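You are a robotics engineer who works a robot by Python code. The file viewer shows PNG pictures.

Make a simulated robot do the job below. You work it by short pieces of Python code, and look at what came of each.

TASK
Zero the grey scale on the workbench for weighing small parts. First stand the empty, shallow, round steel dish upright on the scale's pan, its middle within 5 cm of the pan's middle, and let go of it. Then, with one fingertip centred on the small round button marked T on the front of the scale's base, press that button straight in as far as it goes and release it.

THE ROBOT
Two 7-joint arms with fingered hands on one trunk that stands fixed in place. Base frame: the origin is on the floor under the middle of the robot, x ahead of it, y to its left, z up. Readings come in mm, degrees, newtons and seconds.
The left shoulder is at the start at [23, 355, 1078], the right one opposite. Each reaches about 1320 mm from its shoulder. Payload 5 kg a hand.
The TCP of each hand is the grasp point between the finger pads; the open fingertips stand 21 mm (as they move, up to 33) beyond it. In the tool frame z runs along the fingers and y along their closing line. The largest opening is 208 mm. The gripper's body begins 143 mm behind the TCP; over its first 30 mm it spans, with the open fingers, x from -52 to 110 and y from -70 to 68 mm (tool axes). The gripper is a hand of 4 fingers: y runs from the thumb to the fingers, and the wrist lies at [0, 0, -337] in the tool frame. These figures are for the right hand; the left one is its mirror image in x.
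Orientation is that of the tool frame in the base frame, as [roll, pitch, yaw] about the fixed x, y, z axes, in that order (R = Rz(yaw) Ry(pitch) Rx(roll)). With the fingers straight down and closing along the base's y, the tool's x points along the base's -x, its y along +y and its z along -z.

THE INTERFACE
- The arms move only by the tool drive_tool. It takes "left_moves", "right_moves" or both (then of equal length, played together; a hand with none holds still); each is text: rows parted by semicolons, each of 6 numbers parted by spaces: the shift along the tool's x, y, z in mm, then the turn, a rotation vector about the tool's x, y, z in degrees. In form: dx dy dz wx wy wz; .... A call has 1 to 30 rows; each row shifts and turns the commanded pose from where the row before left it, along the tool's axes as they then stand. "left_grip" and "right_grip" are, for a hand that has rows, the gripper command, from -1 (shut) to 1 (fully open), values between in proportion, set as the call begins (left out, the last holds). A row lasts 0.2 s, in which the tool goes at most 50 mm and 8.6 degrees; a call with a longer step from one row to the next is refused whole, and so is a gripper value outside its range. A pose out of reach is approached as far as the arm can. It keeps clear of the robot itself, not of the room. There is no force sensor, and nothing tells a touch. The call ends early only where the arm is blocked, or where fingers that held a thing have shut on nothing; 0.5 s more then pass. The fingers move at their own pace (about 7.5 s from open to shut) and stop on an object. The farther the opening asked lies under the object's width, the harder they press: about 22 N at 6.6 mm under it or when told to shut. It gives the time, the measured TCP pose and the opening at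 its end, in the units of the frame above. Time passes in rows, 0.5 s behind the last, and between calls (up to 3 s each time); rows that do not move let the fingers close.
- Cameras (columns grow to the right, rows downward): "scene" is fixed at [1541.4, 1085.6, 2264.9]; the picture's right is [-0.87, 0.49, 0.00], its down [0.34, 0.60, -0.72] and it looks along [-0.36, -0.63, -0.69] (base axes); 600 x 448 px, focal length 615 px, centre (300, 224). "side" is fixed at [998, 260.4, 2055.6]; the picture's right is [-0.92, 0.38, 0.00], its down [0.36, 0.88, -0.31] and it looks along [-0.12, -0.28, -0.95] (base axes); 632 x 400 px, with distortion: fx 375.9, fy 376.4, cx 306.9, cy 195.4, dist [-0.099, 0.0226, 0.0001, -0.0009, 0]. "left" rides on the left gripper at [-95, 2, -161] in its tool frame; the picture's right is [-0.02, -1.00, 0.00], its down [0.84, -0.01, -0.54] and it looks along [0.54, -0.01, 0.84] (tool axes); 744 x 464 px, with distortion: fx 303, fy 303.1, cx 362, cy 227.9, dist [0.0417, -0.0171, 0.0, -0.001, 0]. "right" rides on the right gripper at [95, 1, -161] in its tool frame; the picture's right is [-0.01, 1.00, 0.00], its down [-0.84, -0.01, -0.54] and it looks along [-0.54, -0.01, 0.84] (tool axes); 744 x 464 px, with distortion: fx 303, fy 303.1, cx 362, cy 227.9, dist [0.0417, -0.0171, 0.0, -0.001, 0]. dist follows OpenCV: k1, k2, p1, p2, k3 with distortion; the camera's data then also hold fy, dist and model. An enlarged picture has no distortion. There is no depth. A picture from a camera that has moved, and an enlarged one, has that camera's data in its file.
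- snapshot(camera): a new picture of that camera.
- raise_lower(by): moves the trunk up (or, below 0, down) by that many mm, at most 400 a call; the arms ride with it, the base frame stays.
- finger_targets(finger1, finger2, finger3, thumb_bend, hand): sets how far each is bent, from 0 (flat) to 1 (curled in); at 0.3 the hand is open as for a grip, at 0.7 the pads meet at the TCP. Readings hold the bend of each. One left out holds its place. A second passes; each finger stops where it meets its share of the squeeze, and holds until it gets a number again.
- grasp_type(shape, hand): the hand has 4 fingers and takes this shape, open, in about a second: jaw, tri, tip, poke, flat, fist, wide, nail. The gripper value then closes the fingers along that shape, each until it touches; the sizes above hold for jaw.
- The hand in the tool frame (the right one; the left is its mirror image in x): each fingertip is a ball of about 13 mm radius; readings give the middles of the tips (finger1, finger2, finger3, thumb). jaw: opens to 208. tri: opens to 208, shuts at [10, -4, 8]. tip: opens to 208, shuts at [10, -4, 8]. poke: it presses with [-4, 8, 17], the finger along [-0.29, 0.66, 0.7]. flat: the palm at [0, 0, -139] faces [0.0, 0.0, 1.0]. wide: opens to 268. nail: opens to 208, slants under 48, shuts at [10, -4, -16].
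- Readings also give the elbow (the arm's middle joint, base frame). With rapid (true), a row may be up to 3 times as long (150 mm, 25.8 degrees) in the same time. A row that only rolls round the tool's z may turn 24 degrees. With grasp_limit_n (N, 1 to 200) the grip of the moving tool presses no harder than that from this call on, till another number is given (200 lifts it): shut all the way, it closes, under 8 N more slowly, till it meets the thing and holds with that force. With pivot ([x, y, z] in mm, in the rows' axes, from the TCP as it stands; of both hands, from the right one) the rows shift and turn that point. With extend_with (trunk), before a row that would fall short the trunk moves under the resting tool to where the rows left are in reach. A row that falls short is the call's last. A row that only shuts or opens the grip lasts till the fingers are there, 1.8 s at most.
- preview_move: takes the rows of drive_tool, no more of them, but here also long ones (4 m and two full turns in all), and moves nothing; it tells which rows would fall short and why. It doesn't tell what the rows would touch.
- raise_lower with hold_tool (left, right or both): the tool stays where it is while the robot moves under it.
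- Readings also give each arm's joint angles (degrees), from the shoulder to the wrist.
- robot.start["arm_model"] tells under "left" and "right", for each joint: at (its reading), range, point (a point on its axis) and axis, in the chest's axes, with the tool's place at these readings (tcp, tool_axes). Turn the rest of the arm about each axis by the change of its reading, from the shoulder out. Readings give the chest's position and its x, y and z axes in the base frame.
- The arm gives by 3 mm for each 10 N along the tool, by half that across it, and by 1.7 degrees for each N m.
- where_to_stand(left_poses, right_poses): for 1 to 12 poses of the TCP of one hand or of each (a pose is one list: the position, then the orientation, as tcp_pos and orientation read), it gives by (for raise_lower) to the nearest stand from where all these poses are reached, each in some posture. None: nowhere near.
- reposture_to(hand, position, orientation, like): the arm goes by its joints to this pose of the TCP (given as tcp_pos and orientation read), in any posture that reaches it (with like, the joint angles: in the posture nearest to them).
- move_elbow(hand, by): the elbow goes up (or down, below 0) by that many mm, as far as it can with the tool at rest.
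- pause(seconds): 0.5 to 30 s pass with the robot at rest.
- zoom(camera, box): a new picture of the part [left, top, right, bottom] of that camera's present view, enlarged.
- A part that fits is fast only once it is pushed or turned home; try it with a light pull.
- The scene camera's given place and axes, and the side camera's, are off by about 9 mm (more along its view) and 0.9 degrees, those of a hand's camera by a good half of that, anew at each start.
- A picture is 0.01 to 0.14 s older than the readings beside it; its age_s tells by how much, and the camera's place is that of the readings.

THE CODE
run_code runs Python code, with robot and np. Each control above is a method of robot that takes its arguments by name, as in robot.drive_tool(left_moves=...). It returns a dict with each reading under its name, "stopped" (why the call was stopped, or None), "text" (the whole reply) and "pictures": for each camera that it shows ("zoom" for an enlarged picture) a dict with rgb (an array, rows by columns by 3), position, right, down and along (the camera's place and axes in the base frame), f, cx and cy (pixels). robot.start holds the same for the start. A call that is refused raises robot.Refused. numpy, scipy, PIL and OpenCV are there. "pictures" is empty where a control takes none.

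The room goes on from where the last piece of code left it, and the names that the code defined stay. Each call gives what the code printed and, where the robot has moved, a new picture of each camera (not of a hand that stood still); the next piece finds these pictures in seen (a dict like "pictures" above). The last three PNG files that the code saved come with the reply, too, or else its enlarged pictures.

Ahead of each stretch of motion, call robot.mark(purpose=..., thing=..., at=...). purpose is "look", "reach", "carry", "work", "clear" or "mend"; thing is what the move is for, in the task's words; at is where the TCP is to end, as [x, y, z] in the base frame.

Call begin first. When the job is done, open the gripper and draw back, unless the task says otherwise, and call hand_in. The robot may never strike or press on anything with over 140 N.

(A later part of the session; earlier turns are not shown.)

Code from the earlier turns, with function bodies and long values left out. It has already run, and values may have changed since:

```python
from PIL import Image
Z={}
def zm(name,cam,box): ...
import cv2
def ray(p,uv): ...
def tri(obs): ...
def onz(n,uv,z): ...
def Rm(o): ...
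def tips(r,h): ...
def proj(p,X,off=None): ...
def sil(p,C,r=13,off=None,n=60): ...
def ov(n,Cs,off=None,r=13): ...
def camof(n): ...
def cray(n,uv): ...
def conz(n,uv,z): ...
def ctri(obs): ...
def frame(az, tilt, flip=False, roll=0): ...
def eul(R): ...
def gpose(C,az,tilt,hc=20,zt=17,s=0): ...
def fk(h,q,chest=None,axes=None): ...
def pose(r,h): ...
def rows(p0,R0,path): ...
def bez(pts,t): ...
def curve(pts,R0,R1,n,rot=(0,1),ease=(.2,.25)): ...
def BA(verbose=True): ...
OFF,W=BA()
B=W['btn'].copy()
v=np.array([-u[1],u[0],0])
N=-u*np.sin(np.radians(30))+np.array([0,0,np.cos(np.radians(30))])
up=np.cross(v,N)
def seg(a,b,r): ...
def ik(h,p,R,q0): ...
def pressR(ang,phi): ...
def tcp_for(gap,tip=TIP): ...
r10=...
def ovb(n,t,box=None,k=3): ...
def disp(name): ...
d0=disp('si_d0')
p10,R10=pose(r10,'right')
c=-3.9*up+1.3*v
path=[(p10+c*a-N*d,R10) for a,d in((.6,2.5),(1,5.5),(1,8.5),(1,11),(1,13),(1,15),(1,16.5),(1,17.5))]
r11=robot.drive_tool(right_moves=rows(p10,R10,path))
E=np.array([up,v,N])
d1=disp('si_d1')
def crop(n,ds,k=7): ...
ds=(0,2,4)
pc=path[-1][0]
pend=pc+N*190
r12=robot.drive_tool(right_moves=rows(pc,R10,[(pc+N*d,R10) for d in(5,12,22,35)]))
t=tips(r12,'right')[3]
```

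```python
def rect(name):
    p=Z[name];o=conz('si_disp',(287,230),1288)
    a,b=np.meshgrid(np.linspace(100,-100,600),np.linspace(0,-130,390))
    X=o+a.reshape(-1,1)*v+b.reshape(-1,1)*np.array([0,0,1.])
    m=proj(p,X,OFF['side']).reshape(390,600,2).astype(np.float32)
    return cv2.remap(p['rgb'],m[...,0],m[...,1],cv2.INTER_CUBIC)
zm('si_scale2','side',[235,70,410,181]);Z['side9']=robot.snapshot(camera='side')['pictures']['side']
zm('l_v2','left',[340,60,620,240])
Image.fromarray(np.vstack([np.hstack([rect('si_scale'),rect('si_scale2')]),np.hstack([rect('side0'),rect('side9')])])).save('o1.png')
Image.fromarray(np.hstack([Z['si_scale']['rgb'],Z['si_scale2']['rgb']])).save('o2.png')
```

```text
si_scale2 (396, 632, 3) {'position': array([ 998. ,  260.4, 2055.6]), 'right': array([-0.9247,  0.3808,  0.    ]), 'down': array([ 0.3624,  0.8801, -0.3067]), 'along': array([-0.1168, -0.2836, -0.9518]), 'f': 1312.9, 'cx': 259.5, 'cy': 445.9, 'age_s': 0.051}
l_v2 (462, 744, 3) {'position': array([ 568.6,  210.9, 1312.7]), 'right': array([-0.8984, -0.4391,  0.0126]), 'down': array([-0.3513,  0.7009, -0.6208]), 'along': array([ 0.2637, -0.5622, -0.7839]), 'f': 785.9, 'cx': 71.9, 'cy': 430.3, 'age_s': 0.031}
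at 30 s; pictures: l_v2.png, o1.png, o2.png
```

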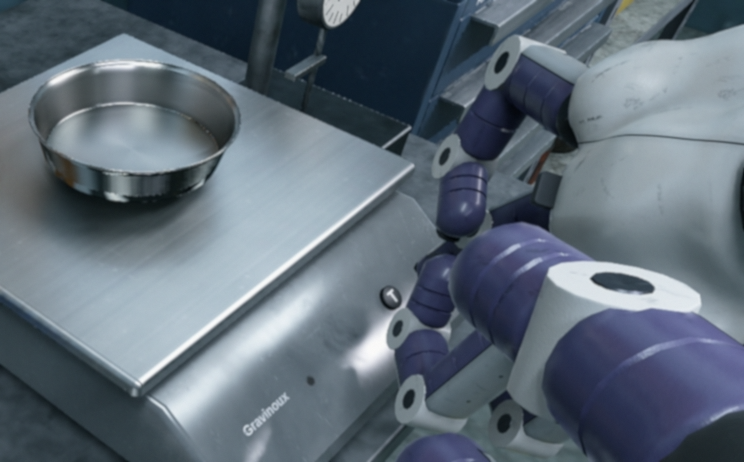

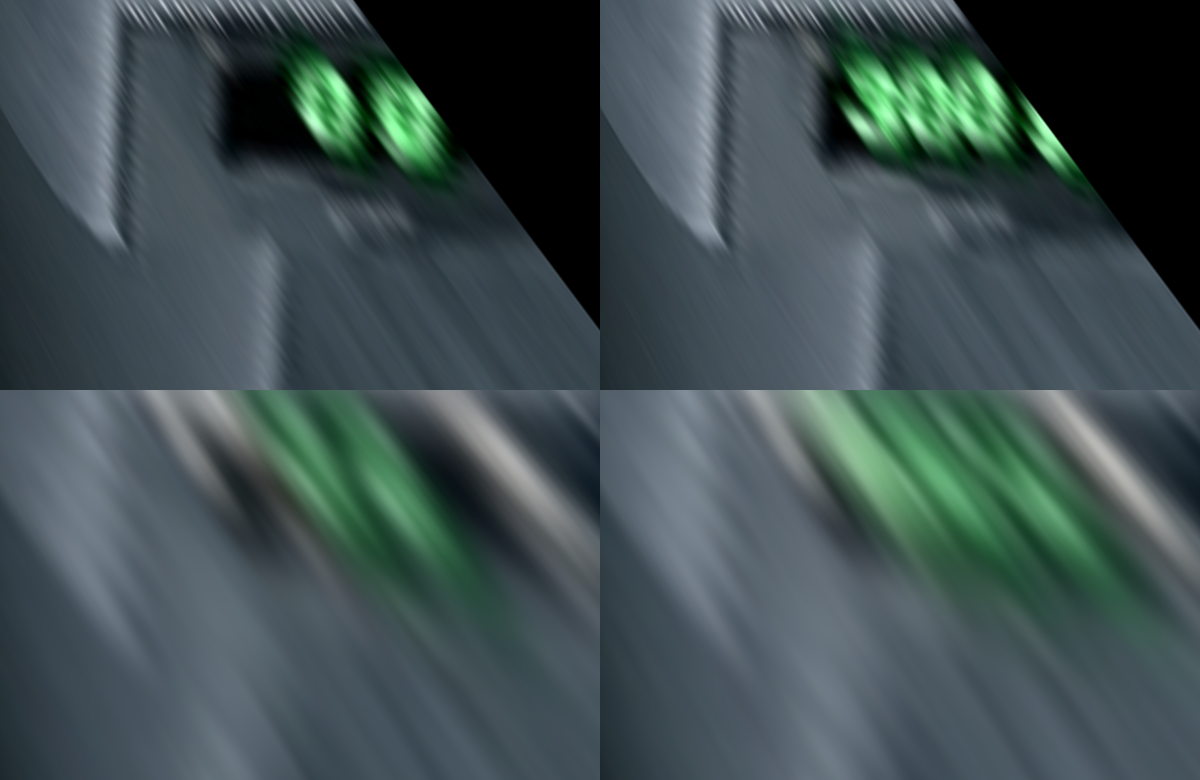

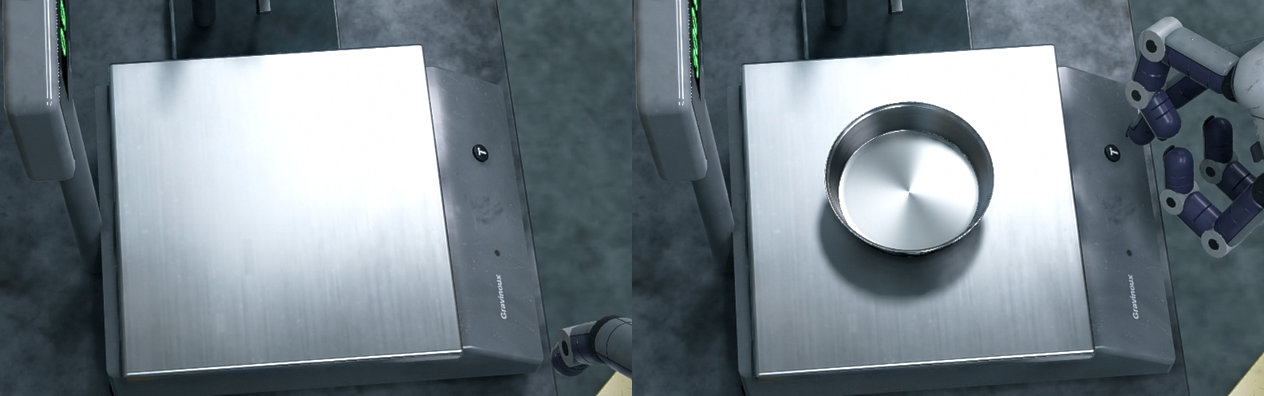

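```python
r13=robot.pause(seconds=2.0);print(r13['time'],r13['right_tcp_pos'],r13['right_fingertips'],r13['chest position'],r13['chest axes'])
print(r11['chest position'],r11['chest axes'],r11['right_joint angles'])
Image.fromarray(disp('si_d4')).save('o2.png')
```

```text
32.5 [524.1, -250.2, 987.7] [[28.3, 18.3, -53.1], [-28.6, 17.7, -53.2], [-29.3, -17.8, -53.1], [-0.3, 0.4, 9.6]] [3.0, 0.0, 1077.6] [[0.9999, 0.0, -0.0112], [0.0, 1.0, 0.0], [0.0112, 0.0, 0.9999]]
[1.0, -0.1, 1077.9] [[0.9999, -0.0001, -0.0102], [0.0001, 1.0, -0.0003], [0.0102, 0.0003, 0.9999]] [139.6, 16.0, -118.5, 127.9, -78.2, 94.7, 170.2]
si_d4 (396, 632, 3) {'position': array([ 998. ,  260.4, 2055.6]), 'right': array([-0.9247,  0.3808,  0.    ]), 'down': array([ 0.3624,  0.8801, -0.3067]), 'along': array([-0.1168, -0.2836, -0.9518]), 'f': 2985.2, 'cx': 757.9, 'cy': 1157.7, 'age_s': 0.049}
at 32 s; pictures: scene, side, si_d4.png, o2.png
```

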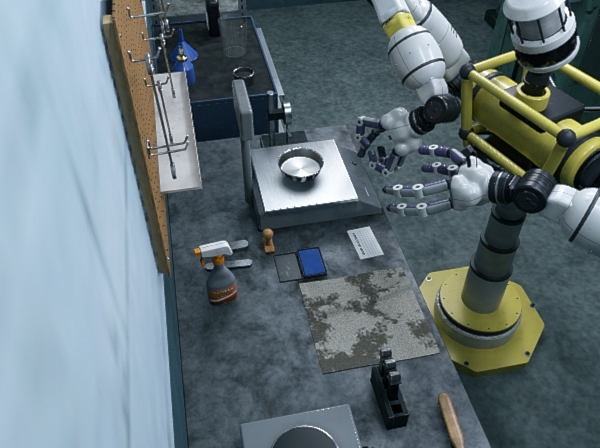

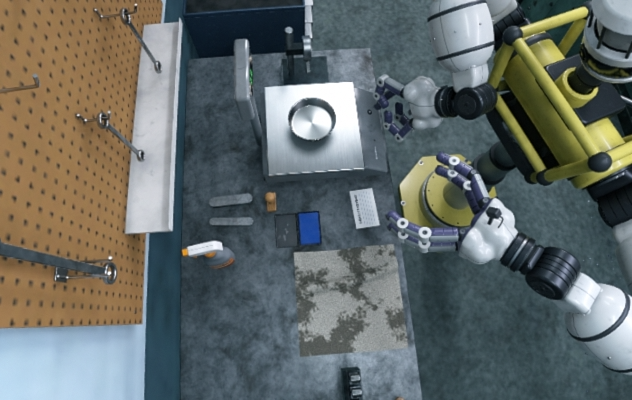

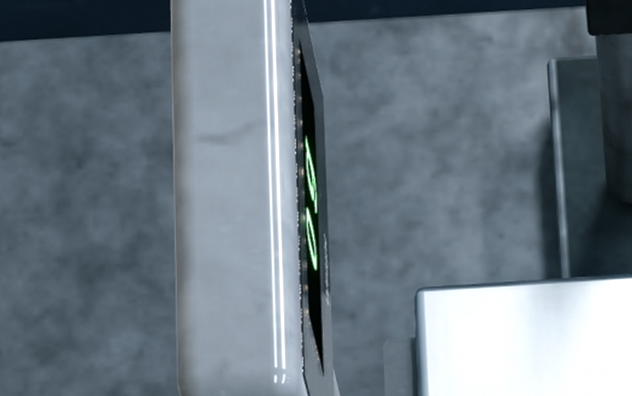

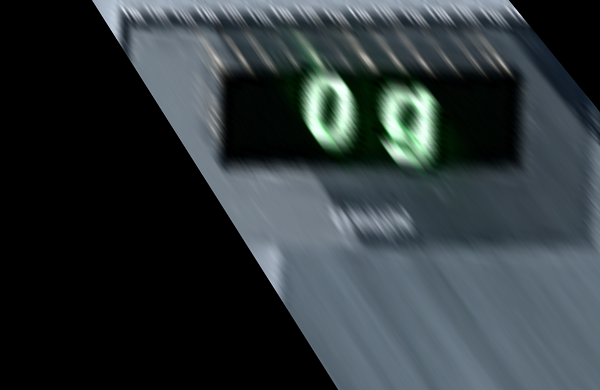

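```python
p13,R13=pose(r13,'right')
pend=p13+N*140-v*15
path=curve([p13,pend],R13,R13,6,ease=(.25,.35))
r=robot.preview_move(right_moves=rows(p13,R13,path));print(r['text'])
if r['text'].startswith('every row'):
    robot.mark(purpose='clear',thing='button marked T',at=[float(x) for x in pend])
    r14=robot.drive_tool(right_moves=rows(p13,R13,path));print(r14['stopped'],r14['right_tcp_pos'])
    r15=robot.grasp_type(shape='jaw',hand='right');print(r15['right_gripper_width'],tips(r15,'right').round())
dc=ctri([('si_scale2',(278,192)),('l_v2',(131,156))]);print(dc,np.linalg.norm(dc[0][:2]-np.mean([W[k] for k in('panFL','panFR','panBL','panBR')],0)[:2]))
zm('sc_end','scene',[170,100,420,330])
Image.fromarray(disp('si_d5')).save('o2.png')
```

```text
every row is in reach
right fingertips at the last pose, as now bent (base frame): [[403.0, -209.0, 1128.0], [456.0, -190.0, 1142.0], [459.0, -217.0, 1165.0], [456.0, -249.0, 1102.0]]
None [451.3, -243.0, 1108.6]
201.2 [[ 417. -173. 1020.]
 [ 470. -153. 1034.]
 [ 494. -324. 1184.]
 [ 444. -342. 1168.]]
(array([ 753.4, -272.5,  990.6]), [1.0, 1.0]) 5.77928360722512
sc_end (448, 600, 3) {'position': array([1541.4, 1085.6, 2264.9]), 'right': array([-0.8699,  0.4932,  0.    ]), 'down': array([ 0.3424,  0.6038, -0.7199]), 'along': array([-0.3551, -0.6262, -0.6941]), 'f': 1198.8, 'cx': 309.7, 'cy': 241.5, 'age_s': 0.027}
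si_d5 (396, 632, 3) {'position': array([ 998. ,  260.4, 2055.6]), 'right': array([-0.9247,  0.3808,  0.    ]), 'down': array([ 0.3624,  0.8801, -0.3067]), 'along': array([-0.1168, -0.2836, -0.9518]), 'f': 2985.2, 'cx': 757.9, 'cy': 1157.7, 'age_s': 0.051}
at 35 s; pictures: scene, right, side, sc_end.png, si_d5.png, o2.png
```

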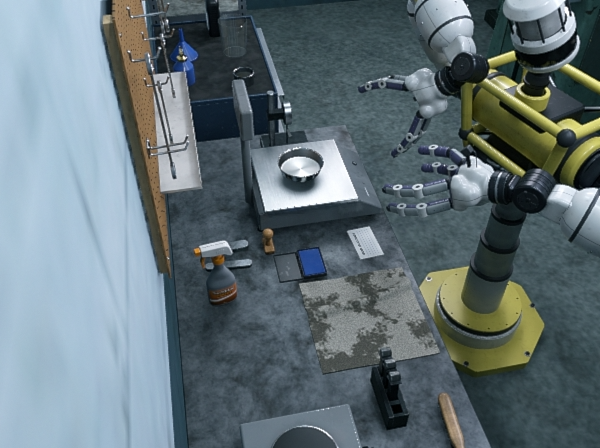

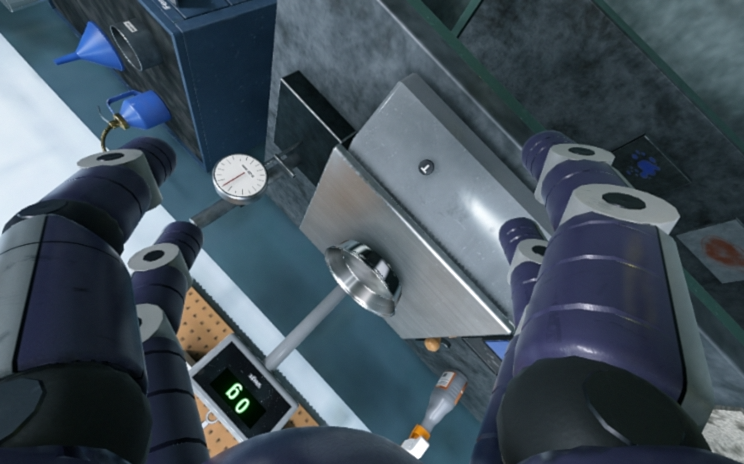

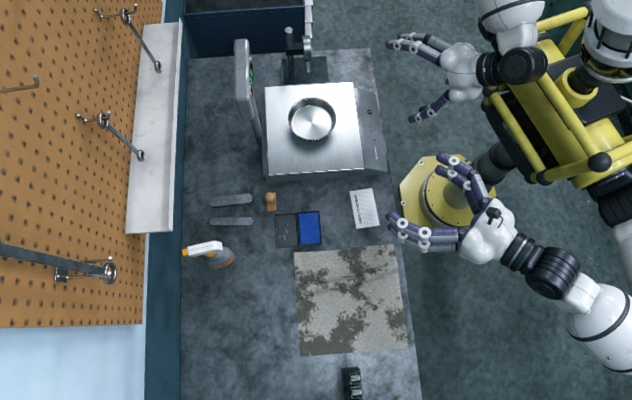

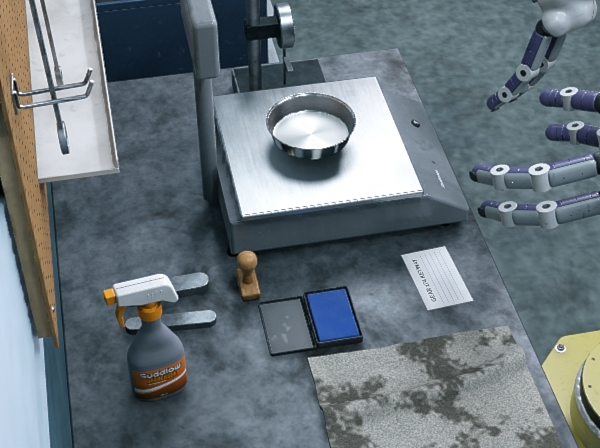

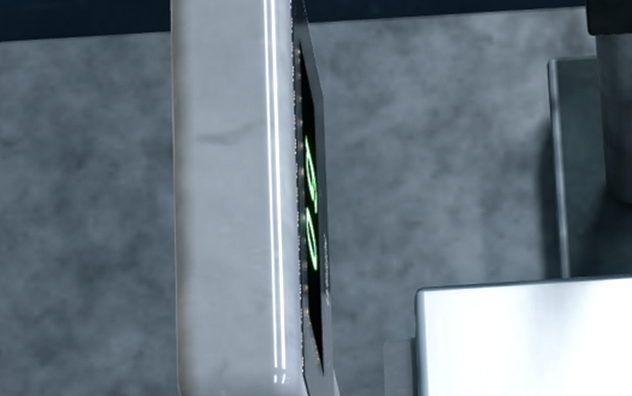

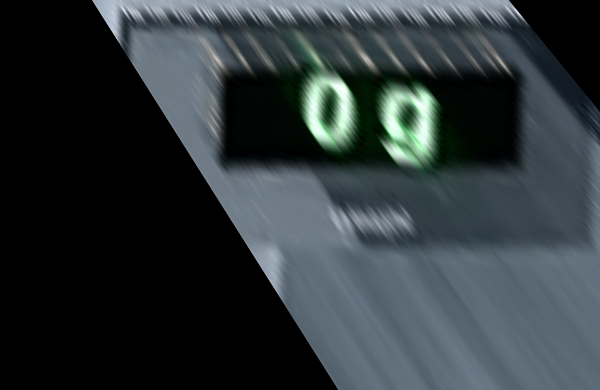

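Request:
hand_in()

```text
Handed in.
```

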